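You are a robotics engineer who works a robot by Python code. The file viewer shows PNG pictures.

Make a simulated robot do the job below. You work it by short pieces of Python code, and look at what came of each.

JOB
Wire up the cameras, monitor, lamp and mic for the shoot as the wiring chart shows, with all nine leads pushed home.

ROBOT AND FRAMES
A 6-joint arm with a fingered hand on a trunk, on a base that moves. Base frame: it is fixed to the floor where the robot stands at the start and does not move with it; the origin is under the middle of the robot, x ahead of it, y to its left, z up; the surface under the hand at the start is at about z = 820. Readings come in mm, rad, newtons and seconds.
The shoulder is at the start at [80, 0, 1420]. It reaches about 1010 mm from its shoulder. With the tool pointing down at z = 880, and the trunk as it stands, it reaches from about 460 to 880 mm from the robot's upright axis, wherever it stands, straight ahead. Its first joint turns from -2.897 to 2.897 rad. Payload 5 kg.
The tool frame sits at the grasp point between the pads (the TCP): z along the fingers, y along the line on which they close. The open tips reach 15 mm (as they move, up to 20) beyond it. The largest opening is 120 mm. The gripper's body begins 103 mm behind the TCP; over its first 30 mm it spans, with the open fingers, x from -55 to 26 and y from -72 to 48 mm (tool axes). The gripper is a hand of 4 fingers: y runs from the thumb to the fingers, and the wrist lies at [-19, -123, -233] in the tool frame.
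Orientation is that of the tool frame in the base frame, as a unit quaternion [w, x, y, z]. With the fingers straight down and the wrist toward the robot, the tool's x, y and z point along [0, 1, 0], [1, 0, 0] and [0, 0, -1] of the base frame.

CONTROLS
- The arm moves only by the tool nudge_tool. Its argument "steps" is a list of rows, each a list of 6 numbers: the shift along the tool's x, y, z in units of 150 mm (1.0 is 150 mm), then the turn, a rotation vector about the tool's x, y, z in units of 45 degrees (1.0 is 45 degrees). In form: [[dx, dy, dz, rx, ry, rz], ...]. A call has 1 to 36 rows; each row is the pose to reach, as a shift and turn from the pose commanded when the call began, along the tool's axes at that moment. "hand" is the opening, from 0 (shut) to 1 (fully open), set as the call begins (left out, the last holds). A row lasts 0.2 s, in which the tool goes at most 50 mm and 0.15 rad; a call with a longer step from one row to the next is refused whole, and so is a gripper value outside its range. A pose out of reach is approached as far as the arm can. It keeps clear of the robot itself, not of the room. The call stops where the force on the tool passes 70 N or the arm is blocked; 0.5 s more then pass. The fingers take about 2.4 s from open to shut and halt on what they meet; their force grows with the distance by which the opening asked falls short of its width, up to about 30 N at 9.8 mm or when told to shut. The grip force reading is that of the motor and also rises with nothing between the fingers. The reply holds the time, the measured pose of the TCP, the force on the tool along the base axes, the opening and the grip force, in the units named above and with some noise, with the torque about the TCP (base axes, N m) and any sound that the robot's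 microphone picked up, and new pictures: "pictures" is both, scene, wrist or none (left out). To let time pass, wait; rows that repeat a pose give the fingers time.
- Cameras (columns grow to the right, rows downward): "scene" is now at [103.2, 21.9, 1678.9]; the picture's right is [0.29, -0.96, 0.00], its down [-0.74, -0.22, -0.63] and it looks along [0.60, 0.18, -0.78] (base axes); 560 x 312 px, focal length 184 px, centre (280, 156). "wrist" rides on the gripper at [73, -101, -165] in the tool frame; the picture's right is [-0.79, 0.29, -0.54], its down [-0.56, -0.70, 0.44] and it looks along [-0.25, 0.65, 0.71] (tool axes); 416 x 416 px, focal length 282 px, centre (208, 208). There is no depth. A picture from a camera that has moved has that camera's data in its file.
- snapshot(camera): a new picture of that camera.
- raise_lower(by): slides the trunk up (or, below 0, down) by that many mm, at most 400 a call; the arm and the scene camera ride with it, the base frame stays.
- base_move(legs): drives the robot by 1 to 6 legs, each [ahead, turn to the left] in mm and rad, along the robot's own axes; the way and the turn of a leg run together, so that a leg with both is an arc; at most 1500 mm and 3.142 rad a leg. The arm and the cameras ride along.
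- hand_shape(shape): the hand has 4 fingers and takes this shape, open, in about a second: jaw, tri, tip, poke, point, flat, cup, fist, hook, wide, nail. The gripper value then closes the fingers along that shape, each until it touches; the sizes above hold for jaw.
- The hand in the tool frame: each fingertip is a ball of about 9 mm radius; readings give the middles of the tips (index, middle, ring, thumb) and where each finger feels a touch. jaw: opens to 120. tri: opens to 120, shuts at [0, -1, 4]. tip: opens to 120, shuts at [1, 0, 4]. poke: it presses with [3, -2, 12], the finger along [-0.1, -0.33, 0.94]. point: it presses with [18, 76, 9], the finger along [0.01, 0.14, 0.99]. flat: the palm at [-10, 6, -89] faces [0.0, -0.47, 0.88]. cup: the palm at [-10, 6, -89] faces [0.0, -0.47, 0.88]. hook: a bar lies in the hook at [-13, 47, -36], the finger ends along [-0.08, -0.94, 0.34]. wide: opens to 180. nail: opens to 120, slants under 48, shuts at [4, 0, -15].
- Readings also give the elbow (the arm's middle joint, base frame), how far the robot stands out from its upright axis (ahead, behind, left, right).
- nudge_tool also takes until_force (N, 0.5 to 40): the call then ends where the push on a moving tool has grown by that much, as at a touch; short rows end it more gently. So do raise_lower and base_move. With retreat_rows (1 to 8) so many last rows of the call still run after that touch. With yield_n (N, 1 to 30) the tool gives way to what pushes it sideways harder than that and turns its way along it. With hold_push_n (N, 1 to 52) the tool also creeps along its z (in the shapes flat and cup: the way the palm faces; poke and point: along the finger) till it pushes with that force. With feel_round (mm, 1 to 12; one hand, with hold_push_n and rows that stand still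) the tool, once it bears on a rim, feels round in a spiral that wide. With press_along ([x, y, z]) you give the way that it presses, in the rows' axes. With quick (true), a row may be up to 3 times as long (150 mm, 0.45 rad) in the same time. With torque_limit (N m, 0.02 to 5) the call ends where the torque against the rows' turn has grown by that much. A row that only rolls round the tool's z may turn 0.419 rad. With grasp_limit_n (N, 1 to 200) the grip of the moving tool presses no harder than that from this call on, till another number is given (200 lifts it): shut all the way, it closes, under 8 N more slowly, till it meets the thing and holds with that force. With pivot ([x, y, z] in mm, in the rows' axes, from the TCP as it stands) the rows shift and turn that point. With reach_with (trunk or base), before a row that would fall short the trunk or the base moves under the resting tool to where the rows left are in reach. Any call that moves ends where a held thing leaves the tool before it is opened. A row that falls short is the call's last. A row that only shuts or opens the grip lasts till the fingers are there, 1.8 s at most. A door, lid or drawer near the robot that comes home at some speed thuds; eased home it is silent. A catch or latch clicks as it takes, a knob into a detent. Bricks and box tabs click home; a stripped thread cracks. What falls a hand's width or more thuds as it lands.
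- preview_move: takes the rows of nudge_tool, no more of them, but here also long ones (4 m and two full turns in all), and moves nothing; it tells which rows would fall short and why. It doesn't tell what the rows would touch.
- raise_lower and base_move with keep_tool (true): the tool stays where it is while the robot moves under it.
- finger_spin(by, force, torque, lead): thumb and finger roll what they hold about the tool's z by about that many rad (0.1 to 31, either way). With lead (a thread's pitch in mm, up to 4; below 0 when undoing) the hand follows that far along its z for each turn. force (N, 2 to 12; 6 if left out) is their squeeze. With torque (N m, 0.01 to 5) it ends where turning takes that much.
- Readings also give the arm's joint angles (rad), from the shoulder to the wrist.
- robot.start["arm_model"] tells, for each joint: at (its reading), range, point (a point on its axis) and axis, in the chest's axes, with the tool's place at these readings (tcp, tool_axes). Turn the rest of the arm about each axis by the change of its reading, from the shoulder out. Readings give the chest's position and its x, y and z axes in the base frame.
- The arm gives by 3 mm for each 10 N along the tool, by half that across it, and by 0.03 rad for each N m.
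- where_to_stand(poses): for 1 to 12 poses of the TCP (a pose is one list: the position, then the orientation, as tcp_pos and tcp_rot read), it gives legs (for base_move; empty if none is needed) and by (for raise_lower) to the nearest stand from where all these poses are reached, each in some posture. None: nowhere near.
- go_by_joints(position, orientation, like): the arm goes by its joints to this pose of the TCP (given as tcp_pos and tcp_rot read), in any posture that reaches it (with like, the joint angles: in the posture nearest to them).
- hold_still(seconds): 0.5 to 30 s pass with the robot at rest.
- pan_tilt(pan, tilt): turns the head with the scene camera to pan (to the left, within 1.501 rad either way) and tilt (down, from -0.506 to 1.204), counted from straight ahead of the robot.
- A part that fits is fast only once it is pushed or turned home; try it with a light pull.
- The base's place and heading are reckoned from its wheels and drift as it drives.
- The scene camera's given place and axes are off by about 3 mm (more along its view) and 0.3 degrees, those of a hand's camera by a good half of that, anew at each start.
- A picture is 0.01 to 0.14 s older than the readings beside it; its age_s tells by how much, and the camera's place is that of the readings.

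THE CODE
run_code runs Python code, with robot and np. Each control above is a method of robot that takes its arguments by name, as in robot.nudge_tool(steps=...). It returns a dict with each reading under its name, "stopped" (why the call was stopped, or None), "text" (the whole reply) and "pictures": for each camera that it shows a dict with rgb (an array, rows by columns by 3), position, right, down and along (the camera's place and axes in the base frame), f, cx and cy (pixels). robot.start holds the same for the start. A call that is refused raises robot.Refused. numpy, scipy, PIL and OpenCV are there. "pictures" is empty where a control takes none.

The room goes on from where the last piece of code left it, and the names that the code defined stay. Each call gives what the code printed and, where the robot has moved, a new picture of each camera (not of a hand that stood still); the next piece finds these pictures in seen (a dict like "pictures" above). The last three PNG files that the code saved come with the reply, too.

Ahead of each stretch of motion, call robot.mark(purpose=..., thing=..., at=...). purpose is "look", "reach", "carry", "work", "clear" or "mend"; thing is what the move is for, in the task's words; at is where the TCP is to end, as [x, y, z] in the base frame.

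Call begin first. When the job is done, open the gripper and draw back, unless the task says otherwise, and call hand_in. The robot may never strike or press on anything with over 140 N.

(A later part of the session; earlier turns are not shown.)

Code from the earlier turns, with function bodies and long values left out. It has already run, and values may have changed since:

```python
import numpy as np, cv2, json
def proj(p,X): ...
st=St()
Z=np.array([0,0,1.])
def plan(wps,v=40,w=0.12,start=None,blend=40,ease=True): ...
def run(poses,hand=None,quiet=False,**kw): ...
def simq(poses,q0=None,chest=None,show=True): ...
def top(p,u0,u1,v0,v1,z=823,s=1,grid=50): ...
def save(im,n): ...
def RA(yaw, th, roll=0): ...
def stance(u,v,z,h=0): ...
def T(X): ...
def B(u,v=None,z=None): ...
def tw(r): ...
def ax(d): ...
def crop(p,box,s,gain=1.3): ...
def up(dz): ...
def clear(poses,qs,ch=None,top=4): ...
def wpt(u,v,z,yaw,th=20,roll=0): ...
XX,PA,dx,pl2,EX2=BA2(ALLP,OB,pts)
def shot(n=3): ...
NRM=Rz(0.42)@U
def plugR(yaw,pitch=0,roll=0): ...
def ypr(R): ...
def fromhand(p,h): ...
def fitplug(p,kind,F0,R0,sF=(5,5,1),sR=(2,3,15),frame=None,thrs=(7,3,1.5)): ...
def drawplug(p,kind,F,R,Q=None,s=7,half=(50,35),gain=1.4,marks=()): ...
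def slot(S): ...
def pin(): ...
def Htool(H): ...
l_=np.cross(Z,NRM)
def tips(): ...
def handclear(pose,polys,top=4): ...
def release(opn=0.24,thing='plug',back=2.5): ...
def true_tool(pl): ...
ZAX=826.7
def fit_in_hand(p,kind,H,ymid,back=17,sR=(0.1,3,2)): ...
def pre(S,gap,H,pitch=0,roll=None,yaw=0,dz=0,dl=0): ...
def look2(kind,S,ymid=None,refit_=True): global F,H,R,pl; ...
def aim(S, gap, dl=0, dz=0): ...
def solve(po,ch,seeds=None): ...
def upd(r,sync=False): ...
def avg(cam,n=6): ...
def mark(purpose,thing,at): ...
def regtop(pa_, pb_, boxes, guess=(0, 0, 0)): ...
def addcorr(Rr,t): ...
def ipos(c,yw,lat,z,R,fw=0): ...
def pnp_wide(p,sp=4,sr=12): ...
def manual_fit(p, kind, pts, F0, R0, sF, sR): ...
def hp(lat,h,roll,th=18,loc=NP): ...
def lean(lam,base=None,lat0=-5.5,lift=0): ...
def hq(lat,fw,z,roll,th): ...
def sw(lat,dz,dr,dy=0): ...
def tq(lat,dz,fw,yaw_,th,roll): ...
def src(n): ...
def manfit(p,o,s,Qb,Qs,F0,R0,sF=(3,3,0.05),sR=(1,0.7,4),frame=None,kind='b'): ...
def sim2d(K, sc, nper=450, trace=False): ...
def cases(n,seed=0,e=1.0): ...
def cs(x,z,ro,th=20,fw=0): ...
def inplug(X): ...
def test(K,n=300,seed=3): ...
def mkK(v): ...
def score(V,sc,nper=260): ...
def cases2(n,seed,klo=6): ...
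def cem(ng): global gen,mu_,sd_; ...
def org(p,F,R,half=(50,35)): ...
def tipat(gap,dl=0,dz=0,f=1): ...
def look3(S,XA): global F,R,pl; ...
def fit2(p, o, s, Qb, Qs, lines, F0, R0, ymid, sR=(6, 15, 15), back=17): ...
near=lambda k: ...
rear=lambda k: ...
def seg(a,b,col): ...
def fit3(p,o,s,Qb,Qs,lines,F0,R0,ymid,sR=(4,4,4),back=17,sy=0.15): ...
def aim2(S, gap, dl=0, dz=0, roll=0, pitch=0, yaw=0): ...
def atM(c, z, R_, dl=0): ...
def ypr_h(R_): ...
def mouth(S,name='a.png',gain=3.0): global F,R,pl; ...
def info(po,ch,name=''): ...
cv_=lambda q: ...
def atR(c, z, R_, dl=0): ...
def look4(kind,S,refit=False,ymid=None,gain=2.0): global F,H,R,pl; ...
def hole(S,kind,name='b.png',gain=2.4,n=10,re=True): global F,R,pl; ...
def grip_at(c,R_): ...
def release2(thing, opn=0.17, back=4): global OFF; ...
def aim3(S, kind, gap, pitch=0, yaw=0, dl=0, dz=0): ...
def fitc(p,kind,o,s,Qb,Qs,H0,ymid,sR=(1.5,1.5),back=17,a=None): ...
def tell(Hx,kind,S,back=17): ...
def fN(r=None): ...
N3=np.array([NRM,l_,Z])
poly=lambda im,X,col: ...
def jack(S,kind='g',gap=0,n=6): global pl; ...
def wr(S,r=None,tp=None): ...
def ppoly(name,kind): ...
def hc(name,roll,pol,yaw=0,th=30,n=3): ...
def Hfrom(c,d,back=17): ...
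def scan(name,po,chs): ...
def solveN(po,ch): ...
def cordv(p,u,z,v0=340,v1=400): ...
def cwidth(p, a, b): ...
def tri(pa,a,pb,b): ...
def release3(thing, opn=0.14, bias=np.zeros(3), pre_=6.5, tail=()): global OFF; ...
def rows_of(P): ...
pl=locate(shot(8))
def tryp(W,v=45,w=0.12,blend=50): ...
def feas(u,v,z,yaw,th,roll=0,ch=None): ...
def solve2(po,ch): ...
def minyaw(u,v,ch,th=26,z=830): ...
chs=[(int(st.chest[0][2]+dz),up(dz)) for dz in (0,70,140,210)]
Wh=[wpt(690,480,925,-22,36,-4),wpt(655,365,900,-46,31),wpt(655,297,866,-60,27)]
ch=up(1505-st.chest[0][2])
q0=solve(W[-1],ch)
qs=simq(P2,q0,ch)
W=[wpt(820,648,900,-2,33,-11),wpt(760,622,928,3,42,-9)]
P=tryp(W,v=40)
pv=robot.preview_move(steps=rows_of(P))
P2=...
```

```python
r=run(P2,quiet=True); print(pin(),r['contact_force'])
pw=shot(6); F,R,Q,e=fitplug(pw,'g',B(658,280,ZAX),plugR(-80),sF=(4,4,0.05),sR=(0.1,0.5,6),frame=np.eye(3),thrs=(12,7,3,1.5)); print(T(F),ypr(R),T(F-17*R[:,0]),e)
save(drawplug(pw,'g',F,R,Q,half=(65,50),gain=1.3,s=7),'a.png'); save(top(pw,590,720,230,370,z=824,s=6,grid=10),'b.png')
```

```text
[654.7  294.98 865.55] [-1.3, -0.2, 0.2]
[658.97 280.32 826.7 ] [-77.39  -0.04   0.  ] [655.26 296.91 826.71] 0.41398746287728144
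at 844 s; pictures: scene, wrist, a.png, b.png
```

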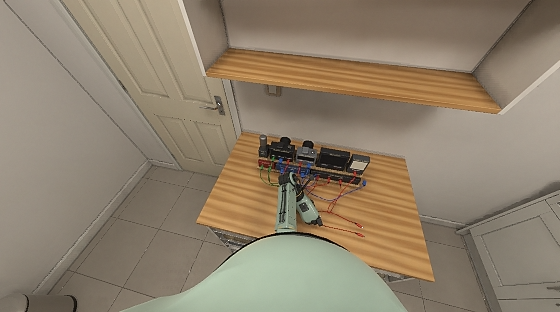

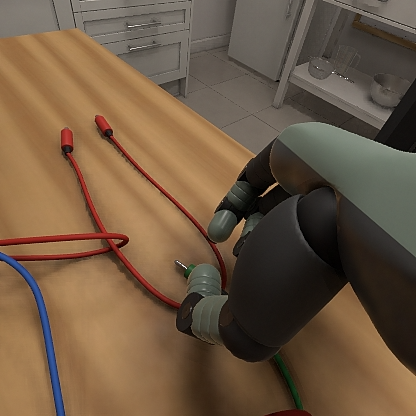

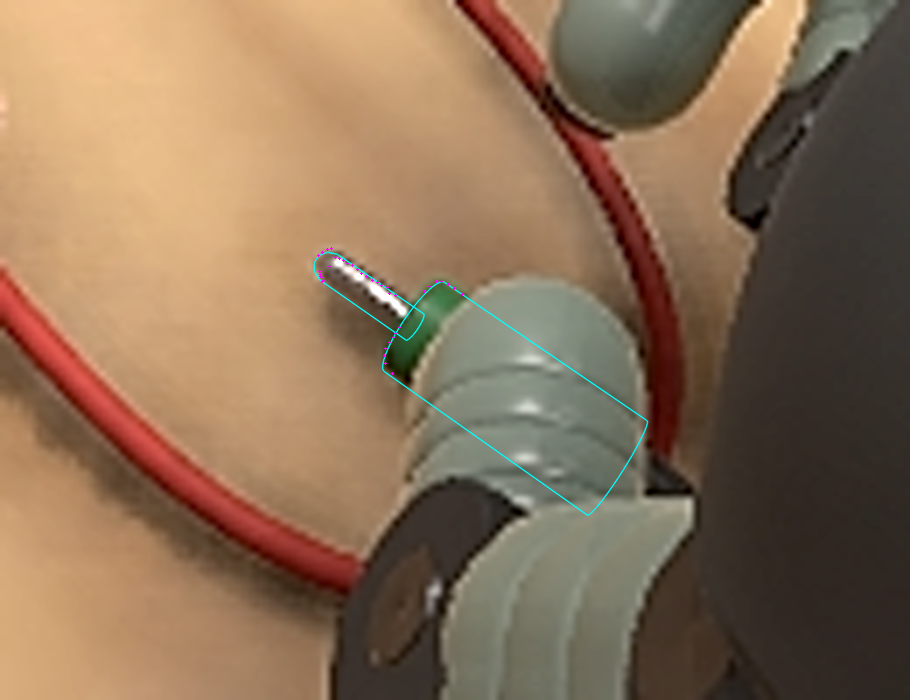

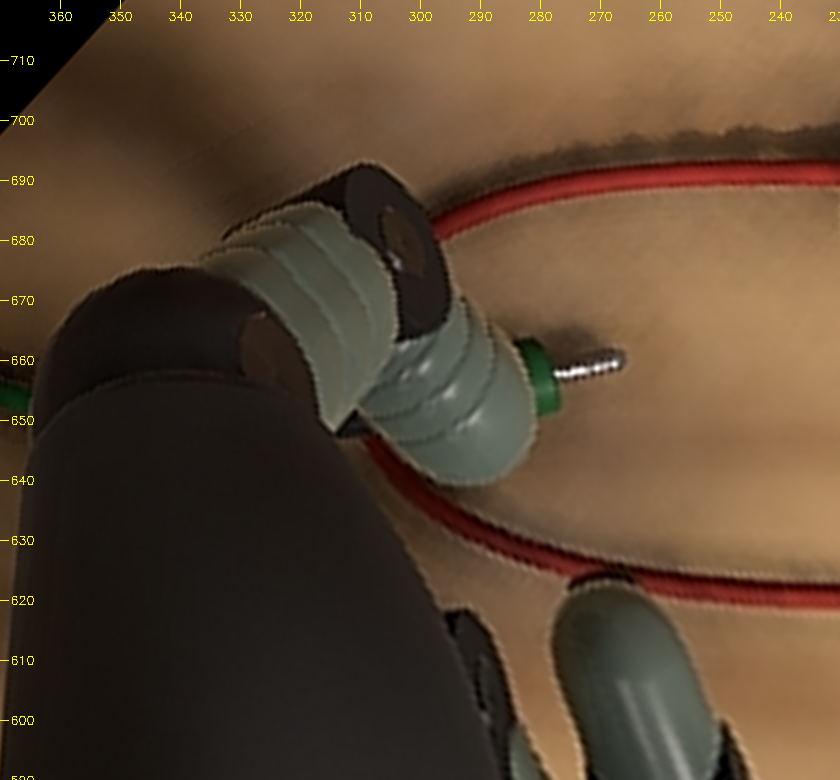

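```python
kind='g'; c=F-16.5*R[:,0]; Rg=RA(-66,25); f_=R[:,0]
W=[atR(c+7*f_,846,RA(-64,26)),atR(c+5*f_,836,Rg),atR(c+1*f_,833,Rg),atR(c,831.5,Rg)]
P=plan(W[:1],v=12,ease=False)+W[1:]
pv=robot.preview_move(steps=rows_of(P)); print(pv['text'].split('\n')[0]); print(simq(P)[:,[5,6]].round(2).T)
mark('reach','green plug for MIC OUT',W[-1][0])
r=run(P,hand=0.16,until_force=3,quiet=True); print(pin(),r['contact_force'],tw(r))
pw=shot(6); F,R,Q,e=fitplug(pw,'g',F,R,sF=(4,4,0.05),sR=(0.1,0.5,6),frame=np.eye(3)); print(T(F),ypr(R),T(F-17*R[:,0]),e,tips())
save(drawplug(pw,'g',F,R,Q,half=(65,50),gain=1.3,s=7),'a.png')
```

```text
every row is in reach
n 5 worst 0.0 qend [-0.11, 0.28, 0.0, 1.09, -0.55, -1.91, 2.96] maxstep 0.06
[[-1.95 -1.93 -1.92 -1.91 -1.91]
 [ 2.87  2.91  2.95  2.96  2.96]]
STOPPED stopped in row 5: the force on the tool changed by as much as was asked; the commanded pose now lies on the row's line, as far along as the tool got
[654.57 295.73 832.5 ] [1.0, -1.0, 1.9] []
[653.22 278.75 826.7 ] [-69.46  -0.08   0.01] [647.25 294.67 826.72] 0.6743131488152365 [[637.4, 286.6, 830.6], [646.7, 324.4, 862.8], [640.7, 348.0, 862.0], [671.5, 304.2, 832.6]]
at 847 s; pictures: scene, wrist, a.png
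```

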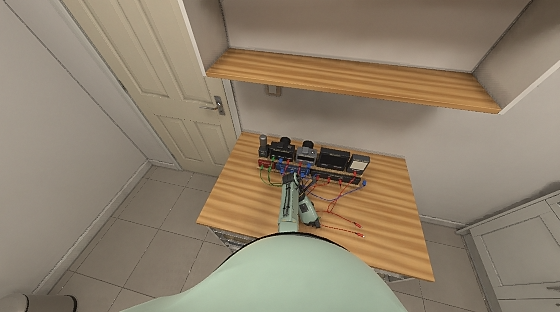

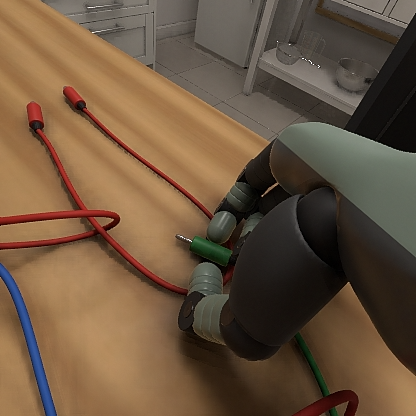

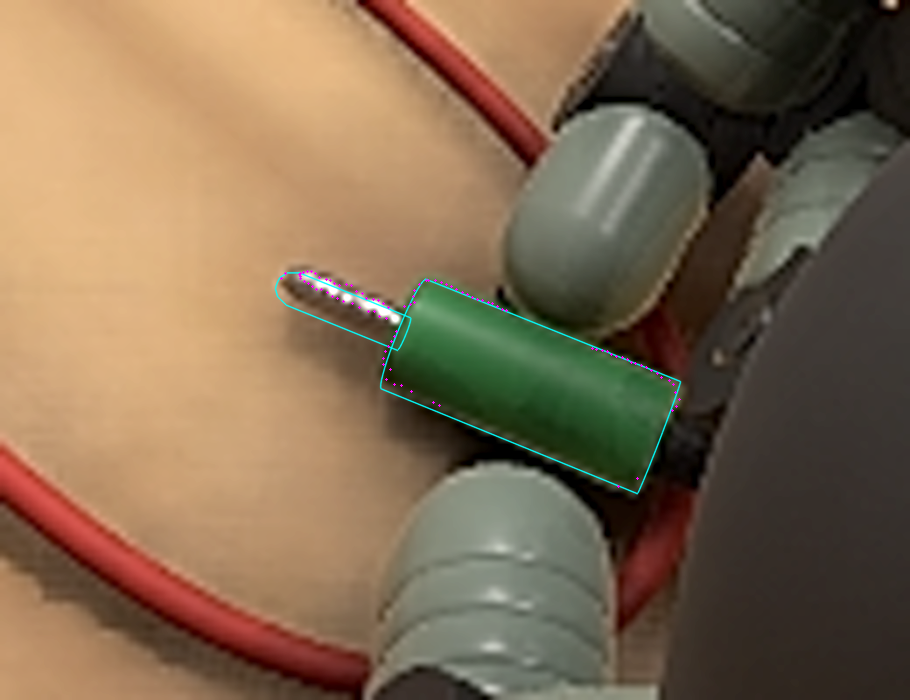

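```python
c=F-17*R[:,0]; tg=atR(c,832.5,Rg,dl=2.5)[0]; tg[2]=st.cp[2]; d=tg-st.cp; print(d.round(1))
r=run([(st.cp+d*t,st.cR) for t in (0.6,1,1,1,1)],hand=0,grasp_limit_n=5,hold_push_n=3,press_along=ax(-Z),quiet=True); print(pin(),r['width'],r['finger_force'],r.get('touch'))
S=XX['mic']; mark('carry','green plug to MIC OUT',S-45*NRM)
p0=pin(); W=[wpt(p0[0],p0[1],p0[2]+6,-65,25),wpt(p0[0],p0[1]+1,p0[2]+16,-63,26),wpt(p0[0],p0[1]+4,p0[2]+32,-59,27)]
r=run(W,hand=0,grasp_limit_n=9,quiet=True); print(pin(),r['width'],r['finger_force'],r.get('touch'),r['contact_force'])
pw=shot(6); H,Q=fit_in_hand(pw,kind,Hfrom([3,-1.8,-12],[0.88,0,0.46]),-1.7,sR=(0.1,6,6)); H,Q=fit_in_hand(pw,kind,H,-1.7,sR=(0.1,6,6))
F,R=fromhand(pw,H); print(T(F),ypr(R))
save(drawplug(pw,kind,F,R,Q,half=(55,35),gain=1.3,s=9),'a.png')
```

```text
[-5.3 -0.1  0. ]
[648.45 294.   832.5 ] 4.7 5.1 [[2.6, 2.4, -10.6], None, None, [3.8, -8.8, -10.6]]
[648.87 299.14 864.06] 3.5 3.9 [[1.4, 3.1, -10.4], None, None, [3.1, -7.7, -10.5]] [0.1, 0.6, -0.3]
depth by fingers 1.6
in tool [  0.   -1.7 -12. ] [ 0.85 -0.04  0.53] rms 0.47 98
depth by fingers 0.1
in tool [  0.   -1.7 -12. ] [ 0.84 -0.03  0.54] rms 0.45 98
[656.66 287.   855.72] [-57.22  -5.62   0.18]
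at 850 s; pictures: scene, wrist, a.png
```

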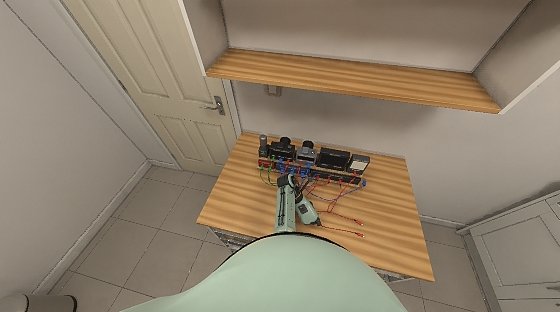

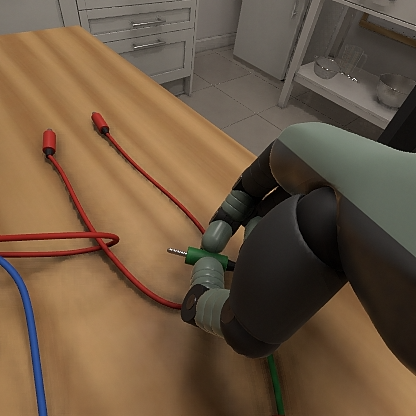

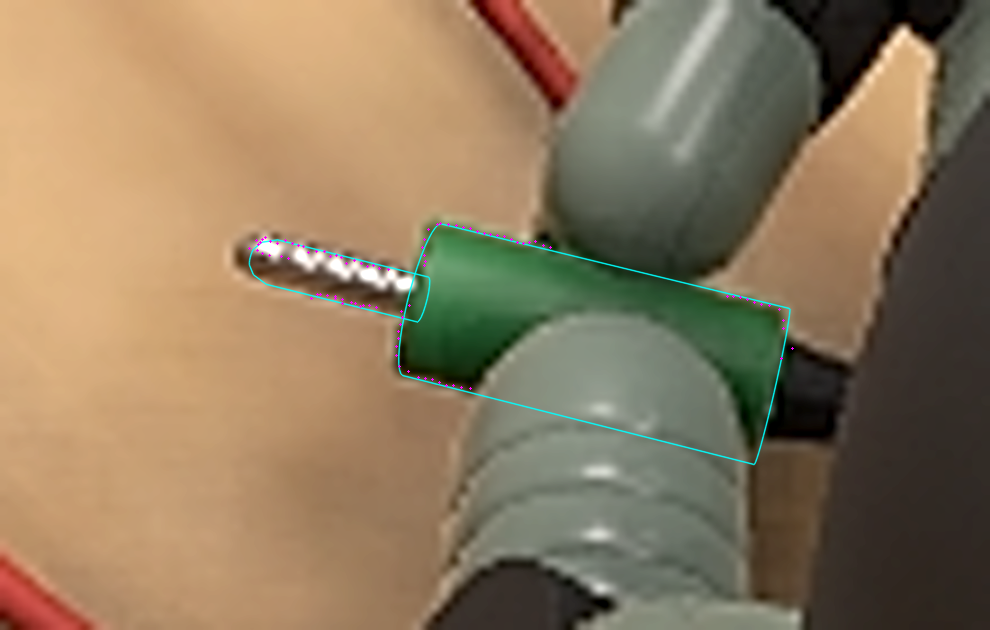

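```python
chs=[(z,up(z-st.chest[0][2])) for z in (1504,1440,1400,1360,1320)]
polys={**ppoly('blackM','g'),**ppoly('pIN','g')}
for ro in (0,-3,-6):
    scan('mic %d'%ro,pre(S,-8,H,roll=ro),chs); print(handclear(pre(S,0,H,roll=ro),polys,top=5))
scan('pre60',pre(S,60,H,roll=-3,dz=4),chs)
for a in ((720,640,935,0,33,-3),(760,650,935,0,33,-3)): scan(str(a),wpt(*a),chs)
W=[wpt(640,370,905,-44,32),wpt(635,500,930,-15,34),wpt(690,620,935,2,33,-2),wpt(760,648,935,0,33,-3)]
P=tryp(W,v=40)
```

```text
mic 0 1504:None 1440:[0.74, -1.55, 2.48] 1400:[0.9, -1.64, 2.37] 1360:[1.02, -1.72, 2.29] 1320:[1.11, -1.79, 2.21]
[(8, 'thk', 'mic'), (10, 'dip', 'blackM'), (11, 'dip', 'black'), (12, 'dip', 'blackMb'), (16, 'thk', 'shelfb')]
mic -3 1504:None 1440:[0.65, -1.54, 2.5] 1400:[0.84, -1.64, 2.39] 1360:[0.96, -1.72, 2.29] 1320:[1.06, -1.79, 2.21]
[(8, 'thk', 'mic'), (11, 'dip', 'black'), (12, 'dip', 'blackM'), (14, 'dip', 'blackMb'), (14, 'thk', 'shelfb')]
mic -6 1504:None 1440:[0.54, -1.54, 2.54] 1400:[0.76, -1.64, 2.41] 1360:[0.91, -1.72, 2.3] 1320:[1.01, -1.79, 2.21]
[(8, 'thk', 'mic'), (11, 'dip', 'black'), (12, 'thk', 'shelfb'), (14, 'dip', 'blackM'), (16, 'dip', 'blackMb')]
pre60 1504:[0.8, -1.58, 2.57] 1440:[1.06, -1.72, 2.4] 1400:[1.18, -1.8, 2.31] 1360:[1.27, -1.86, 2.22] 1320:[1.35, -1.92, 2.13]
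(720, 640, 935, 0, 33, -3) 1504:[1.26, -1.78, 2.51] 1440:[1.44, -1.9, 2.36] 1400:[1.54, -1.97, 2.27] 1360:None 1320:None
(760, 650, 935, 0, 33, -3) 1504:[1.1, -1.71, 2.53] 1440:[1.3, -1.84, 2.37] 1400:[1.41, -1.91, 2.28] 1360:[1.49, -1.97, 2.19] 1320:None
n 13 worst 0.0 qend [-0.79, 0.43, 0.0, 1.11, -0.86, -1.71, 2.52] maxstep 0.16
q5min -2.0 q3 1.11 1.64 q6 2.81
clear [('ring', 'table', 46, 0), ('ringp', 'table', 49, 0), ('thk', 'table', 50, 0), ('dip', 'table', 52, 0)]
every row is in reach
at 850 s; pictures: scene, wrist
```

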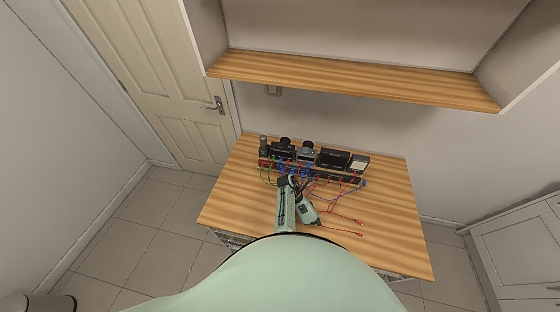

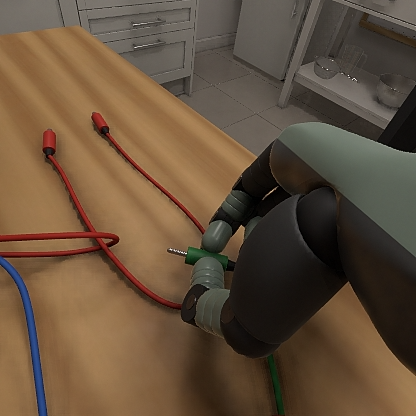

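```python
r=run(P,quiet=True); print(pin(),r['width'],r['finger_force'],r.get('touch'),r['contact_force'])
SC=avg('scene',6); save(top(SC,480,960,-100,900,s=1.4),'b.png'); pw=shot(6); F,R=fromhand(pw,H)
save(drawplug(pw,kind,F,R,None,half=(55,35),gain=1.3,s=9),'a.png'); save(crop(pw,(0,0,416,416),2,1.4),'c.png')
```

```text
[758.28 649.04 935.98] 3.3 3.8 [[3.3, 3.5, -9.5], None, None, [2.9, -8.0, -9.4]] [0.2, 0.1, 0.0]
at 853 s; pictures: scene, wrist, b.png, a.png, c.png
```

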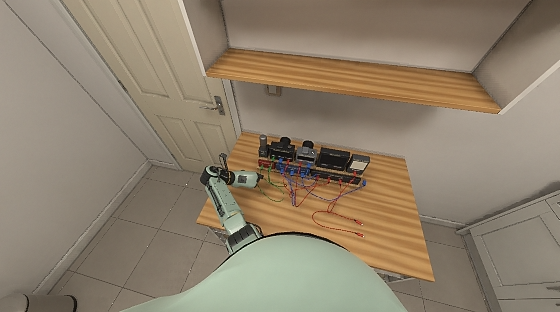

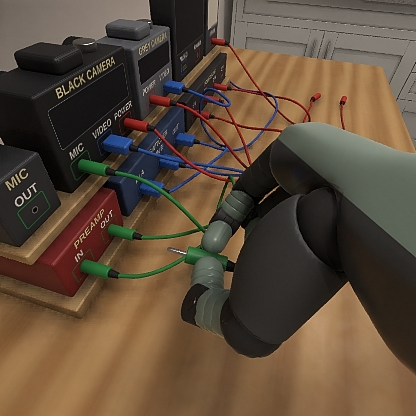

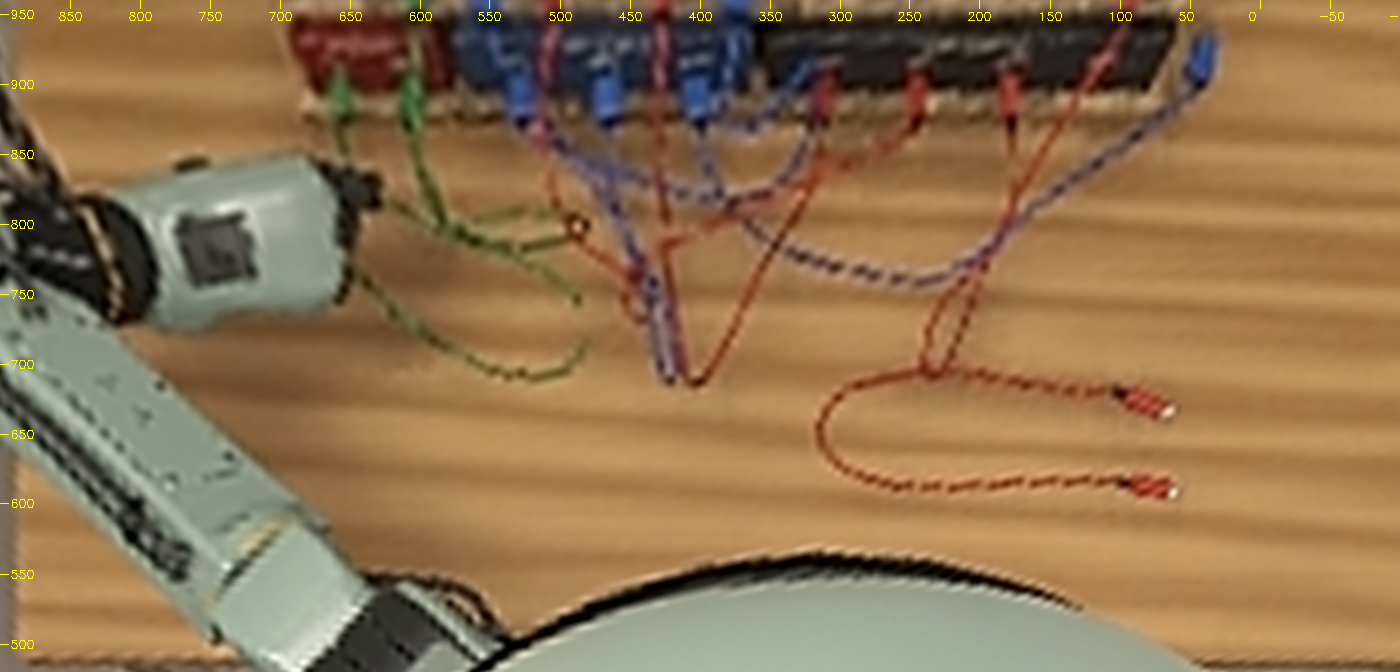

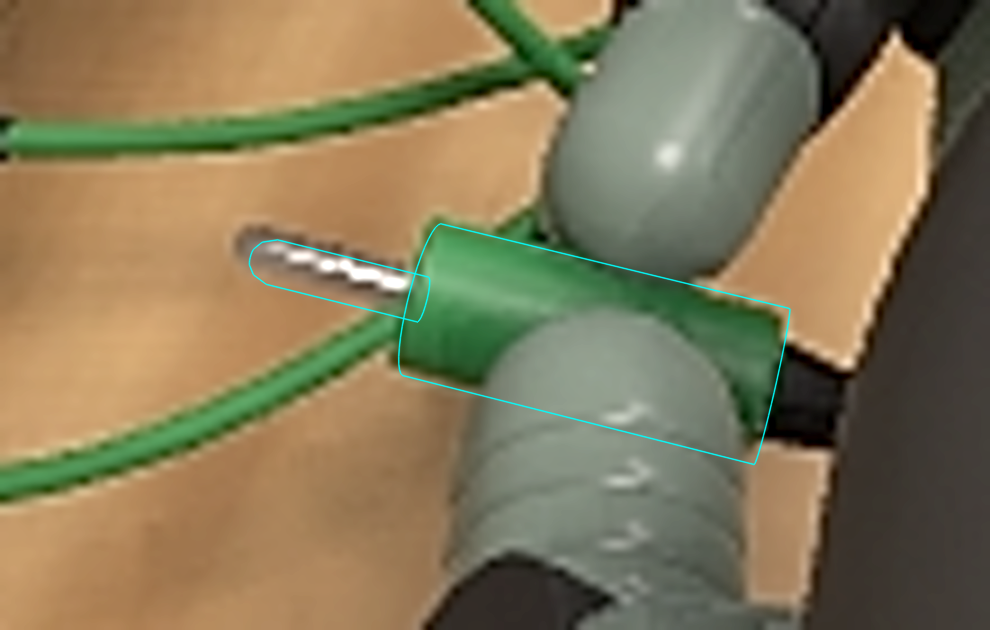

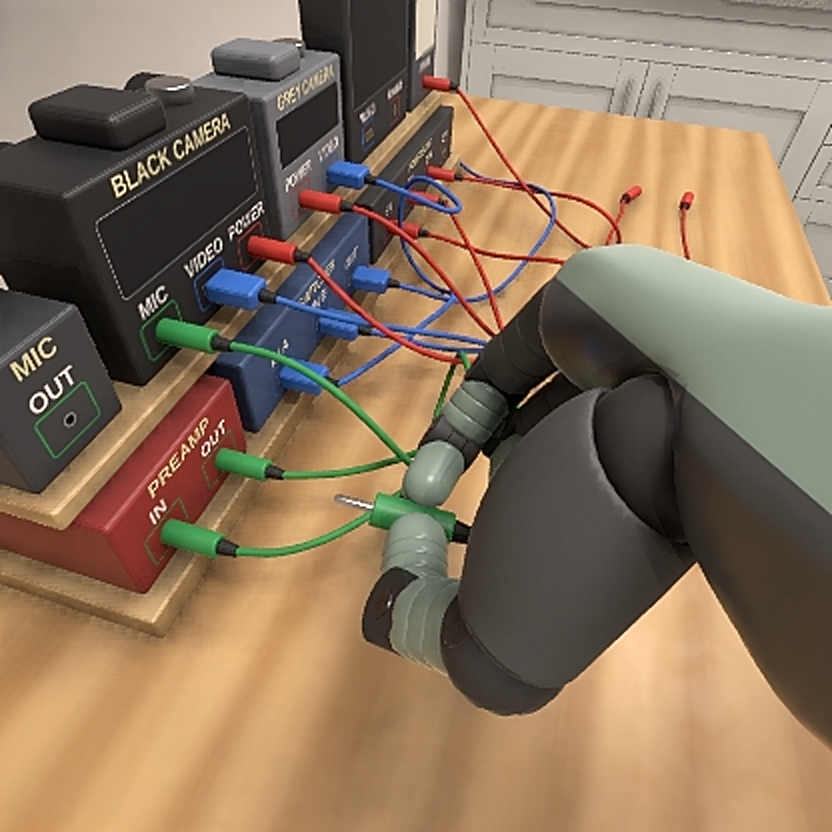

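```python
pw=shot(12); F,R=fromhand(pw,H); c_=proj(pw,F-6*R[:,0]); o=np.array([int(c_[0]-40),int(c_[1]-22)]); print(o)
im=crop(pw,(o[0],o[1],o[0]+76,o[1]+44),18,1.4); save(im,'b.png')
H2,Q=fit_in_hand(pw,kind,H,-1.9,sR=(0.1,6,6)); H2,Q=fit_in_hand(pw,kind,H2,-1.9,sR=(0.1,6,6)); F,R=fromhand(pw,H2); print(ypr(R))
save(drawplug(pw,kind,F,R,Q,half=(45,25),gain=1.3,s=14),'a.png')
```

```text
[156 235]
depth by fingers 0.2
in tool [  0.5  -1.9 -11.7] [ 0.85 -0.    0.53] rms 0.72 83
depth by fingers 0.7
in tool [  0.8  -1.9 -11.5] [0.83 0.02 0.55] rms 0.69 73
[-0.85 -0.33 -2.94]
at 853 s; pictures: b.png, a.png
```

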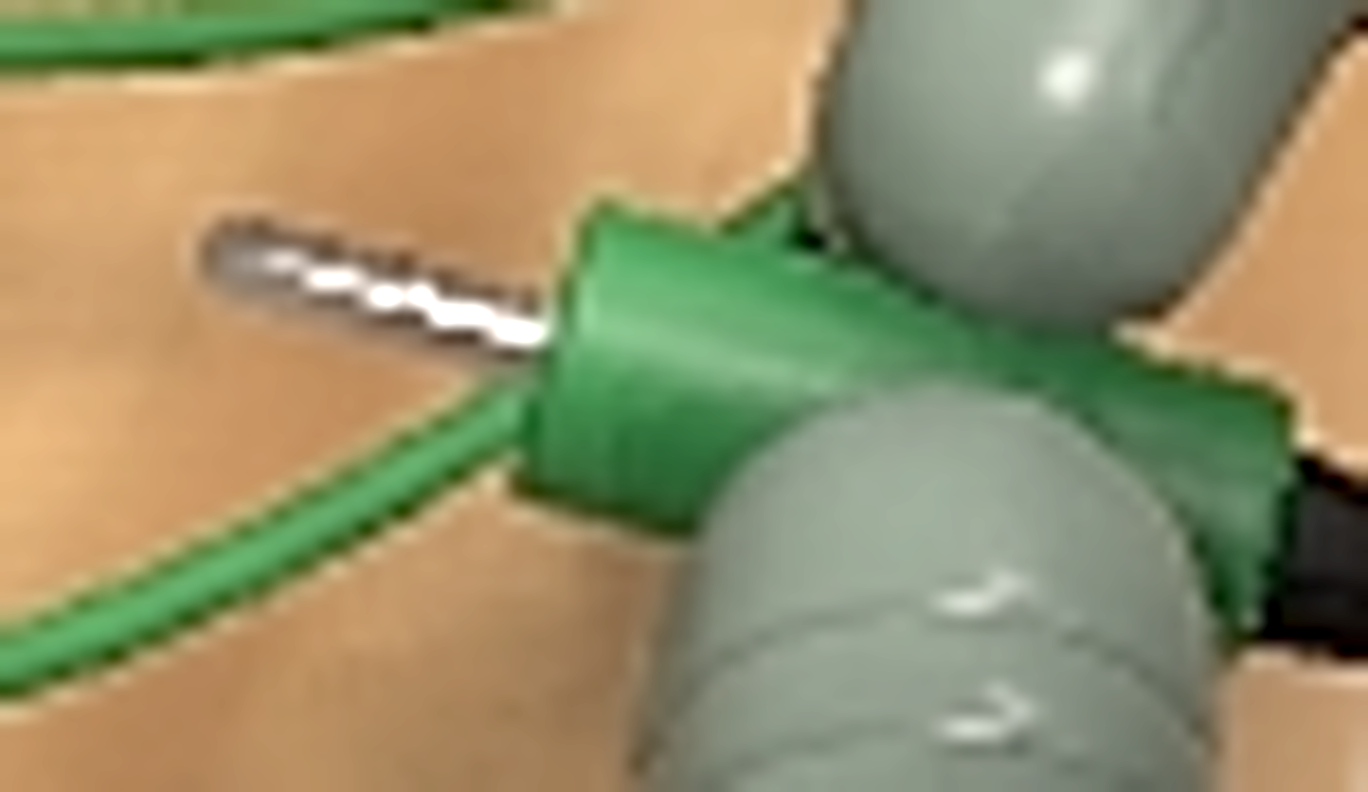

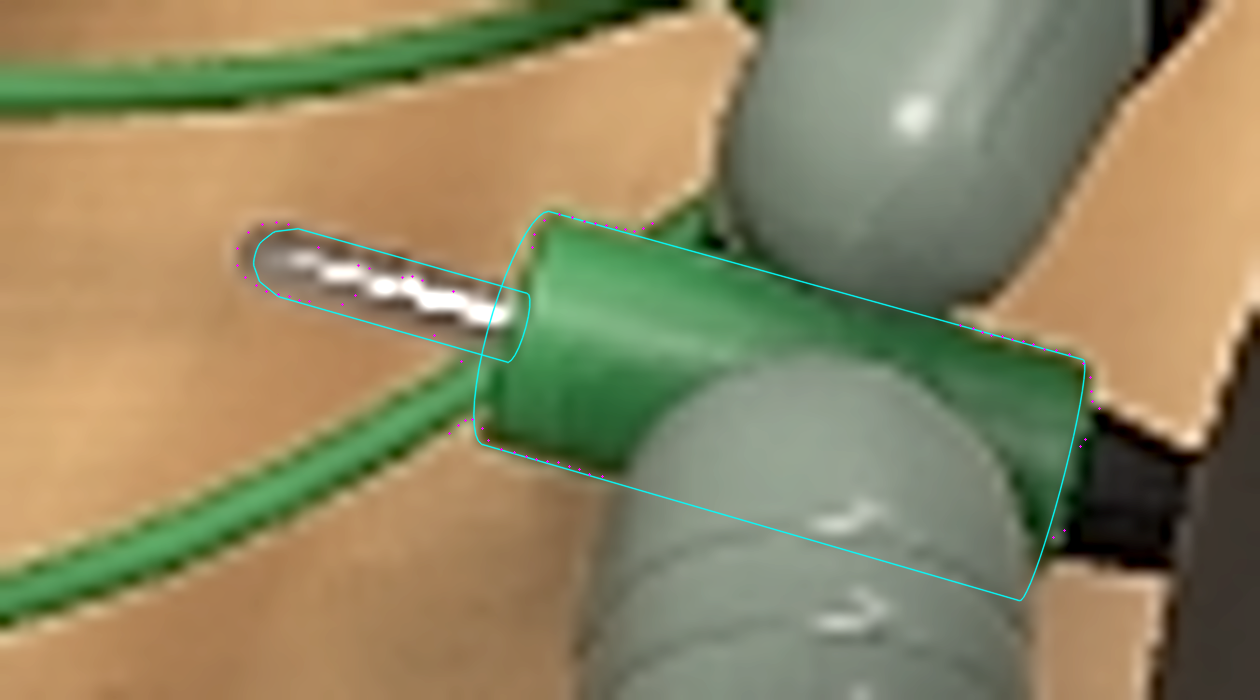

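```python
Qb=[(610,200),(690,222),(1130,342),(1250,378),(583,220),(563,285),(526,410),(512,470),(540,498),(610,518),(680,535),(1295,420),(1255,610)]
Qs=[(195,250),(205,228),(205,278),(250,214),(350,236),(450,262),(530,286),(240,298),(330,322),(420,347),(490,365)]
for ym in (-1.9,):
  for Hs in (H,Hfrom([1.5,-1.8,-13],[0.9,-0.05,0.42])):
    H3=fitc(pw,kind,o,18,Qb,Qs,Hs,ym,sR=(8,8)); t=Htool(H3); print((t[0]-17*t[1][:,0]).round(1),t[1][:,0].round(3)); F,R=fromhand(pw,H3); dv=F-pw['position']; print('a',dv@R[:,0]/np.linalg.norm(dv),ypr(R))
save(drawplug(pw,kind,F,R,None,half=(45,25),gain=1.3,s=14),'a.png'); print(st.r['touch'],st.r['fingertips'])
```

```text
res [-0.3 -0.3 -0.  -0.1  0.1  0.1  0.1  0.1 -0.1 -0.1 -0.2  0.2  0.5  0.2
  0.   0.1 -0.3 -0.   0.1  0.   0.  -0.1 -0.1 -0.2] x [ 0.53  1.1   2.88 -8.2   2.79 -0.13 -0.12]
[  0.9  -1.9 -12.1] [ 0.91 -0.08  0.41]
a 0.04116737694306953 [ 5.28  8.64 -3.24]
res [-0.3 -0.3 -0.  -0.1  0.1  0.1  0.1  0.1 -0.1 -0.1 -0.2  0.2  0.5  0.2
 -0.   0.1 -0.3  0.   0.1  0.1  0.  -0.1 -0.1 -0.2] x [-0.03  0.59 -0.84 -1.06  1.77 -0.13 -0.13]
[  0.9  -1.9 -12.1] [ 0.91 -0.08  0.41]
a 0.03620401352615973 [ 5.44  8.88 -3.57]
[[3.3, 3.5, -9.5], None, None, [2.9, -8.0, -9.4]] [[4.7, 8.6, -13.1], [-11.2, -2.8, -68.7], [-32.4, -5.0, -77.7], [2.8, -15.0, -16.9]]
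at 853 s; pictures: a.png
```

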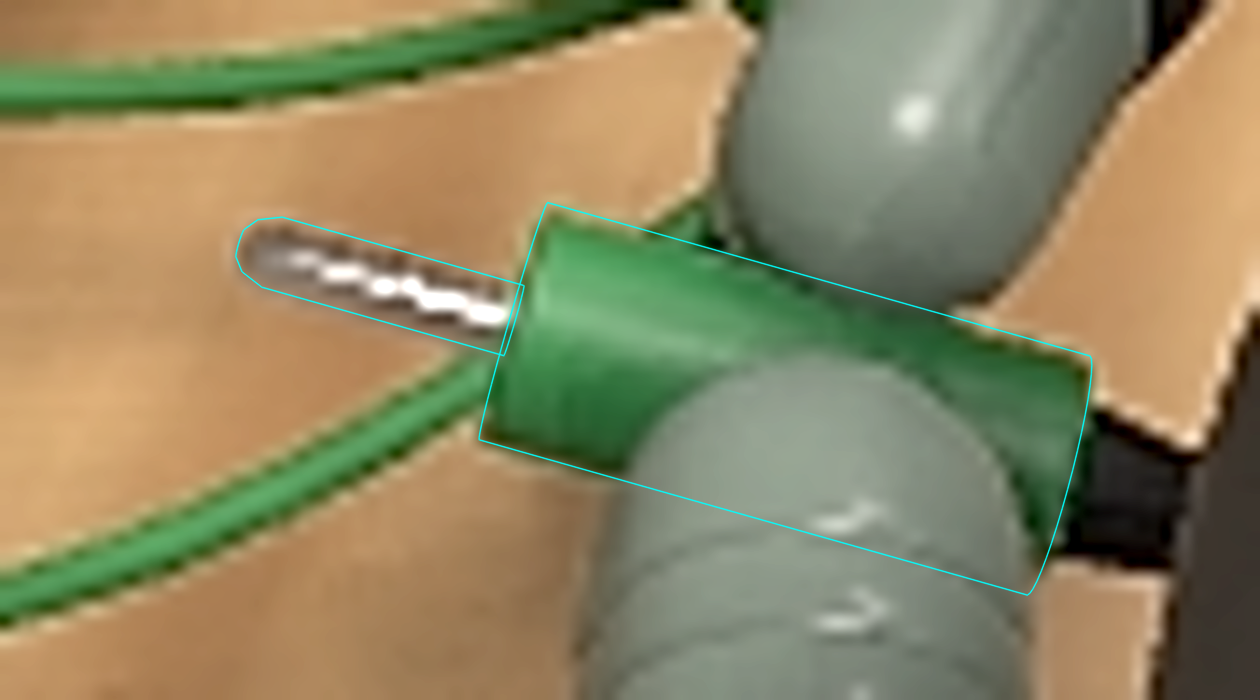

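```python
H=H3; chs=[(z,up(z-st.chest[0][2])) for z in (1420,1400,1380,1360,1340)]
for ro in (0,-3): scan('in',pre(S,-8,H,roll=ro),chs); scan('60',pre(S,60,H,roll=ro),chs); print(handclear(pre(S,0,H,roll=ro),polys,top=5))
scan('now',(st.cp,st.cR),chs); scan('90',pre(S,100,H,roll=-3,dz=8,pitch=3),chs)
```

```text
in 1420:[0.62, -1.64, 2.41] 1400:[0.71, -1.7, 2.36] 1380:[0.79, -1.75, 2.31] 1360:[0.85, -1.79, 2.27] 1340:[0.9, -1.83, 2.23]
60 1420:[1.05, -1.83, 2.32] 1400:[1.1, -1.88, 2.28] 1380:[1.15, -1.91, 2.24] 1360:[1.2, -1.95, 2.2] 1340:[1.24, -1.99, 2.16]
[(4, 'thk', 'mic'), (10, 'dip', 'blackM'), (11, 'dip', 'black'), (12, 'dip', 'blackMb'), (12, 'thmid', 'mic')]
in 1420:[0.49, -1.62, 2.45] 1400:[0.62, -1.69, 2.39] 1380:[0.71, -1.74, 2.33] 1360:[0.78, -1.79, 2.29] 1340:[0.84, -1.83, 2.24]
60 1420:[0.99, -1.84, 2.33] 1400:[1.05, -1.88, 2.28] 1380:[1.1, -1.92, 2.24] 1360:[1.15, -1.95, 2.2] 1340:[1.19, -1.99, 2.16]
[(4, 'thk', 'mic'), (11, 'dip', 'black'), (12, 'dip', 'blackM'), (13, 'thk', 'shelfb'), (13, 'thmid', 'mic')]
now 1420:[1.36, -1.87, 2.33] 1400:[1.41, -1.9, 2.28] 1380:[1.45, -1.94, 2.23] 1360:[1.5, -1.97, 2.19] 1340:[1.53, -2.0, 2.14]
90 1420:[1.2, -1.91, 2.32] 1400:[1.25, -1.95, 2.27] 1380:[1.3, -1.98, 2.23] 1360:None 1340:None
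at 853 s; pictures: none, as the robot has not moved
```

```python
mark('carry','green plug to MIC OUT',pre(S,28,H,roll=-2)[0])
r=robot.raise_lower(by=float(1368-st.chest[0][2]),keep_tool=True); upd(r,True); print(r['stopped'],pin(),T(st.chest[0]))
W=[pre(S,62,H,roll=-2,dz=4,pitch=2),pre(S,28,H,roll=-2)]
P=tryp(W,v=35)
pv=robot.preview_move(steps=rows_of(P))
if pv['text'].startswith('every'):
    r=run(P,quiet=True); print(r['width'],r['finger_force'],r['contact_force'])
    look4(kind,S)
```

```text
None [758.35 649.35 936.38] [ 172.27  384.02 1369.8 ]
n 5 worst 0.0 qend [-0.63, 0.74, 0.0, 1.0, -0.8, -1.87, 2.24] maxstep 0.15
q5min -1.95 q3 1.0 1.44 q6 2.24
clear [('thk', 'low', 29, 4), ('thk', 'shelfb', 32, 4), ('thk', 'mic', 32, 4), ('dip', 'low', 37, 4)]
every row is in reach
3.2 4.1 [-0.3, -0.3, 0.7]
pnp n 10 med err 0.65 x [-0.12 -0.28 -0.25  0.72  1.47  0.33]
plug [875.5 641.2 922.2] [ 0.25 -0.01 -2.02] tip to go: along 17.2 left 2.1 up 2.0
at 857 s; pictures: scene, wrist, a.png
```

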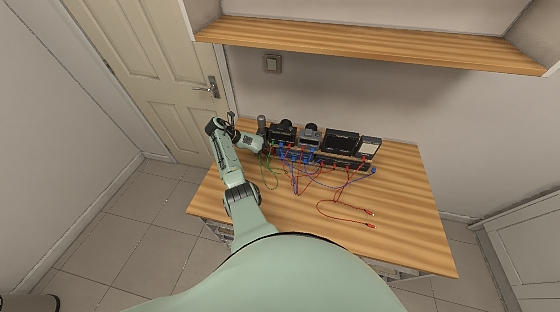

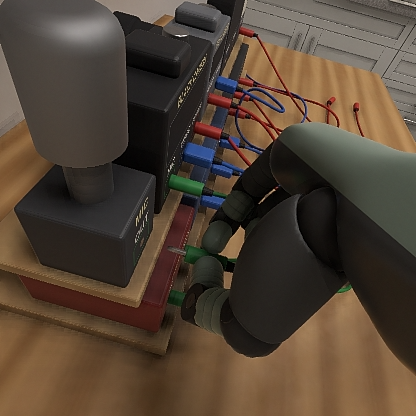

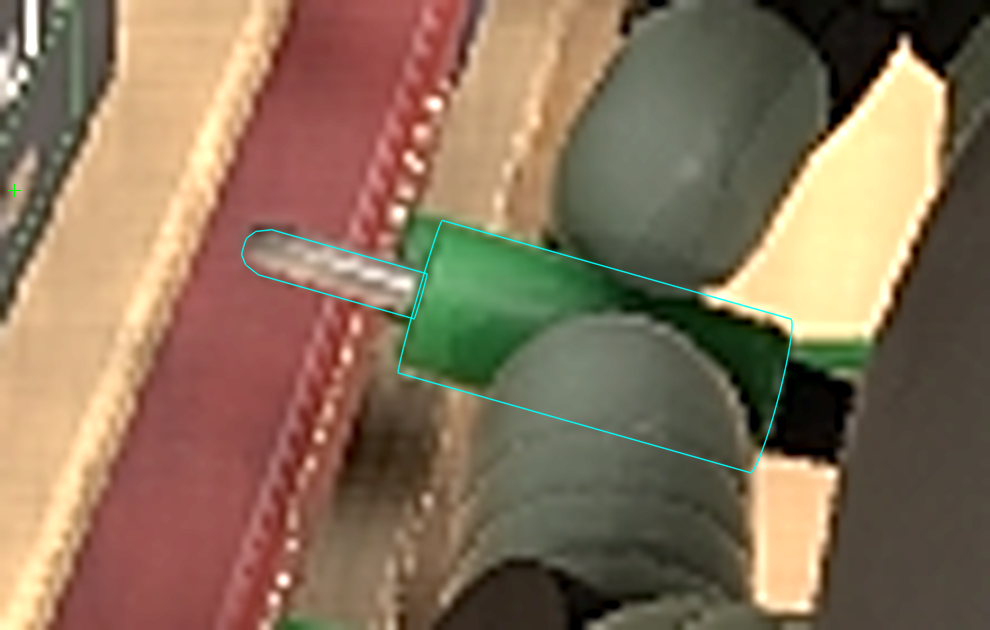

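```python
po=aim3(S,kind,3.6)
mark('work','green plug into MIC OUT',po[0]+17*NRM)
r=run(plan([po],v=7,w=0.03),until_force=3,quiet=True); print(fN(),r['width'],r['finger_force'])
o=hole(S,kind,n=12)
```

```text
[-0.1  0.4 -0.3] 2.7 3.8
pnp n 7 med err 0.44 x [-1.18 -0.3  -0.11  0.16  4.14 -0.15]
[ 0.23 -0.07 -2.03] tip to go: along 3.9 left -0.8 up -0.9
at 858 s; pictures: scene, wrist, b.png
```

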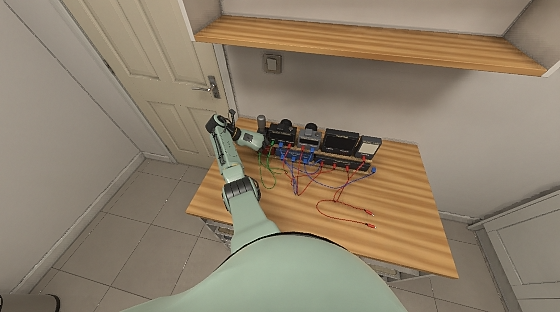

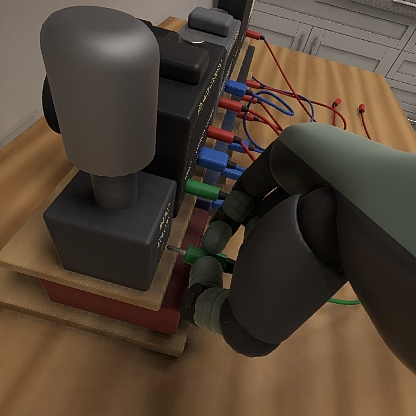

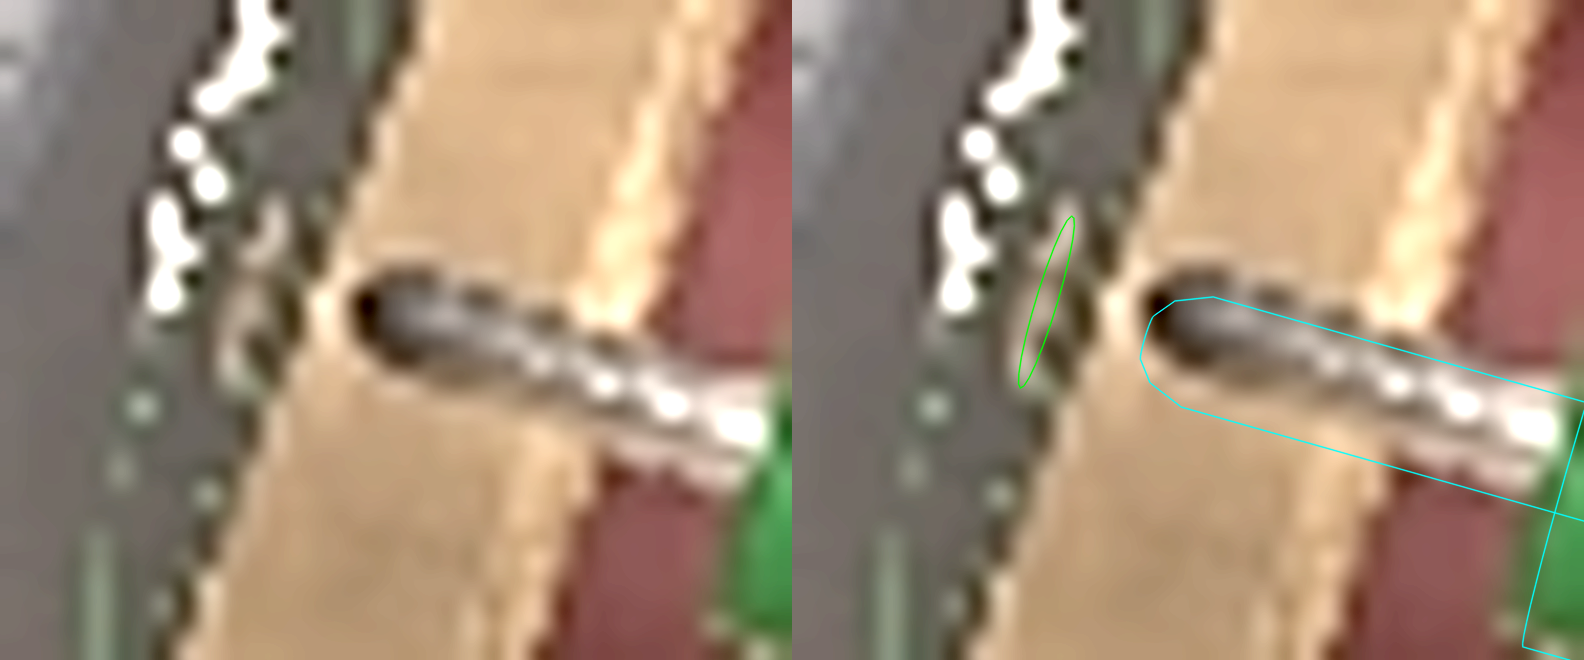

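```python
o=np.array([156,235]); im=crop(pl,(o[0],o[1],o[0]+76,o[1]+44),18,2.2); save(im,'b.png'); print(st.r['touch'],st.r['fingertips'])
```

```text
[[3.0, 3.2, -10.0], None, None, [2.0, -8.3, -9.3]] [[5.3, 8.9, -14.8], [-10.6, -2.8, -66.1], [-33.8, -6.9, -74.7], [4.6, -14.8, -16.4]]
at 858 s; pictures: b.png
```

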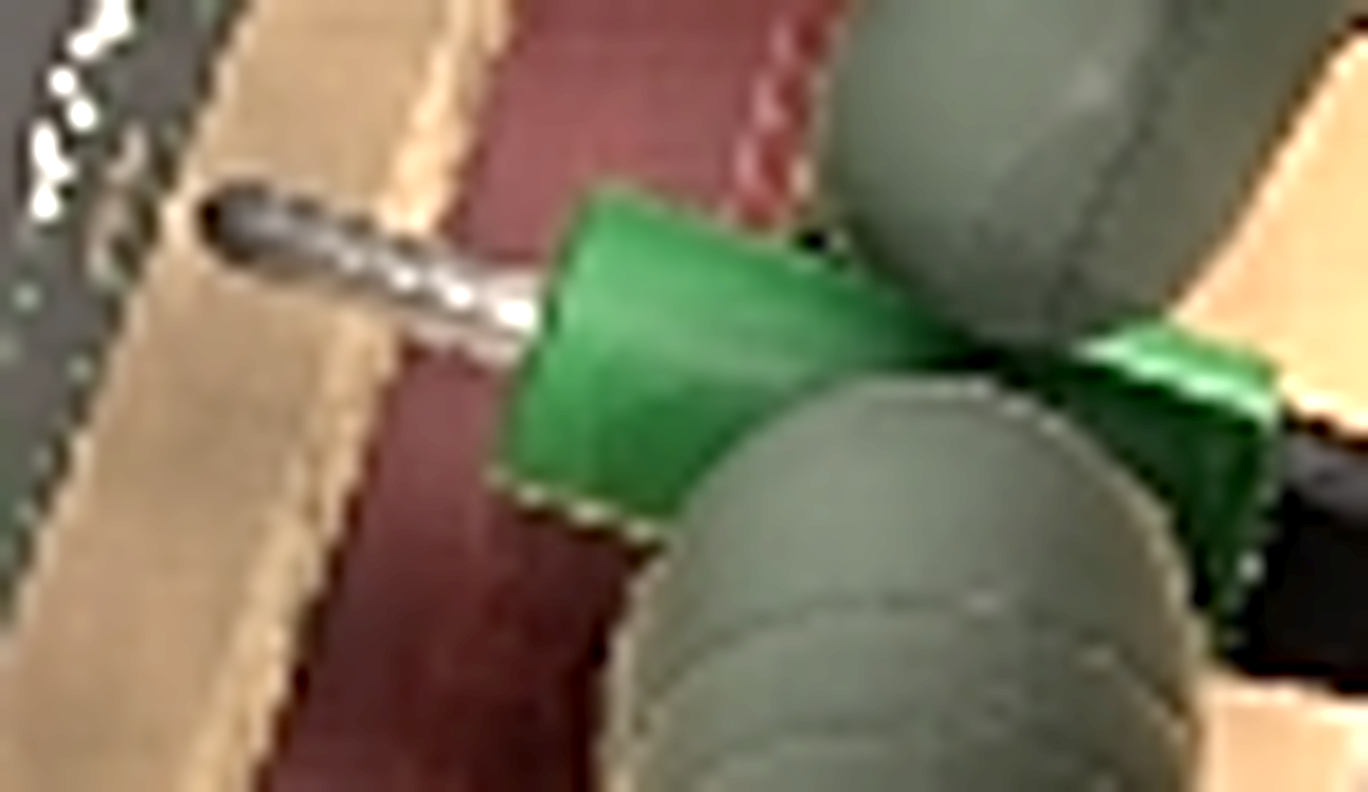

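```python
Qb=[(610,180),(690,208),(770,238),(1100,362),(1250,418),(585,195),(555,265),(510,390),(497,460),(530,484),(600,510),(660,532),(1272,450),(1235,600)]
Qs=[(192,210),(205,186),(205,245),(250,180),(340,203),(430,233),(520,268),(240,265),(330,293),(420,328),(500,358)]
for sR in ((8,8),(8,1.5),(8,0.5)):
    H4=fitc(pl,kind,o,18,Qb,Qs,H,-1.9,sR=sR); t=Htool(H4); F,R=fromhand(pl,H4); dv=F-pl['position']; d=S-F-13.8*R[:,0]
    print(sR,(t[0]-17*t[1][:,0]).round(1),t[1][:,0].round(3),'a',round(dv@R[:,0]/np.linalg.norm(dv),3),ypr(R),'to go',(N3@d).round(1))
```

```text
res [ 0.1  0.2  0.1 -0.2 -0.3  0.1  0.2  0.2 -0.3 -0.2 -0.1 -0.1  0.   0.3
  0.2 -0.   0.2 -0.4 -0.   0.1 -0.   0.1 -0.2 -0.   0. ] x [ 0.5  -1.03 -0.64 -2.58 -3.02 -0.04 -0.05]
(8, 8) [  0.9  -1.9 -10.5] [ 0.93 -0.03  0.36] a 0.028 [-2.7   2.61 -1.96] to go [ 3.4  0.9 -0.9]
res [ 0.1  0.1  0.1 -0.2 -0.3  0.1  0.3  0.3 -0.3 -0.2 -0.1 -0.1  0.   0.2
  0.1 -0.1  0.1 -0.4  0.   0.1 -0.   0.1 -0.1  0.   0.1] x [ 0.56 -0.8  -0.29 -3.67 -2.27 -0.04 -0.09]
(8, 1.5) [  1.   -1.9 -10.5] [ 0.94 -0.04  0.35] a 0.005 [-1.91  3.68 -1.96] to go [ 3.4  0.4 -1.5]
res [ 0.2  0.2  0.2 -0.1 -0.2  0.1  0.1  0.1 -0.3 -0.1 -0.   0.  -0.1 -0.1
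  0.1 -0.1  0.1 -0.5  0.   0.1 -0.   0.1 -0.1  0.   0.1] x [ 0.5  -0.1   0.79 -7.38 -0.03 -0.18 -0.12]
(8, 0.5) [  0.9  -1.9 -10.5] [ 0.95 -0.08  0.28] a -0.071 [ 0.46  7.3  -2.04] to go [ 3.5 -0.8 -3.4]
at 858 s; pictures: none, as the robot has not moved
```

```python
H=fitc(pl,kind,o,18,Qb,Qs,H,-1.9,sR=(8,1.0)); F,R=fromhand(pl,H); d=S-F-13.8*R[:,0]; print(ypr(R),(N3@d).round(1))
dd=N3@d; b0=st.cp+dd[1]*l_+dd[2]*Z
r=run([(b0+x*NRM,st.cR) for x in (0,1,2.2,3.4,4.6,5.8,7,8.2)],until_force=2.5,quiet=True); print(fN(),r['width'],r['finger_force'],(st.cp-b0)@NRM)
o2=hole(S,kind); save(crop(pl,(156,235,156+76,235+44),18,2.2),'a.png')
```

```text
res [ 0.2  0.2  0.2 -0.1 -0.2  0.1  0.1  0.1 -0.3 -0.1 -0.   0.  -0.1 -0.1
  0.1 -0.1  0.1 -0.5  0.   0.1 -0.   0.1 -0.1  0.   0.1] x [ 0.5  -0.12  0.76 -7.28 -0.1  -0.18 -0.12]
[ 0.39  7.2  -2.04] [ 3.5 -0.8 -3.4]
STOPPED stopped in row 7: the force on the tool changed by as much as was asked; the commanded pose now lies on the row's line, as far along as the tool got
[0.2 0.1 0.4] 2.9 6.1 3.6094841830895787
pnp n 3 med err 1.16 x [-0.04 -0.1  -0.07  1.17  0.23  0.2 ]
[ 0.49  7.51 -1.95] tip to go: along -1.7 left -0.4 up 0.3
at 860 s; pictures: scene, wrist, b.png, a.png
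```

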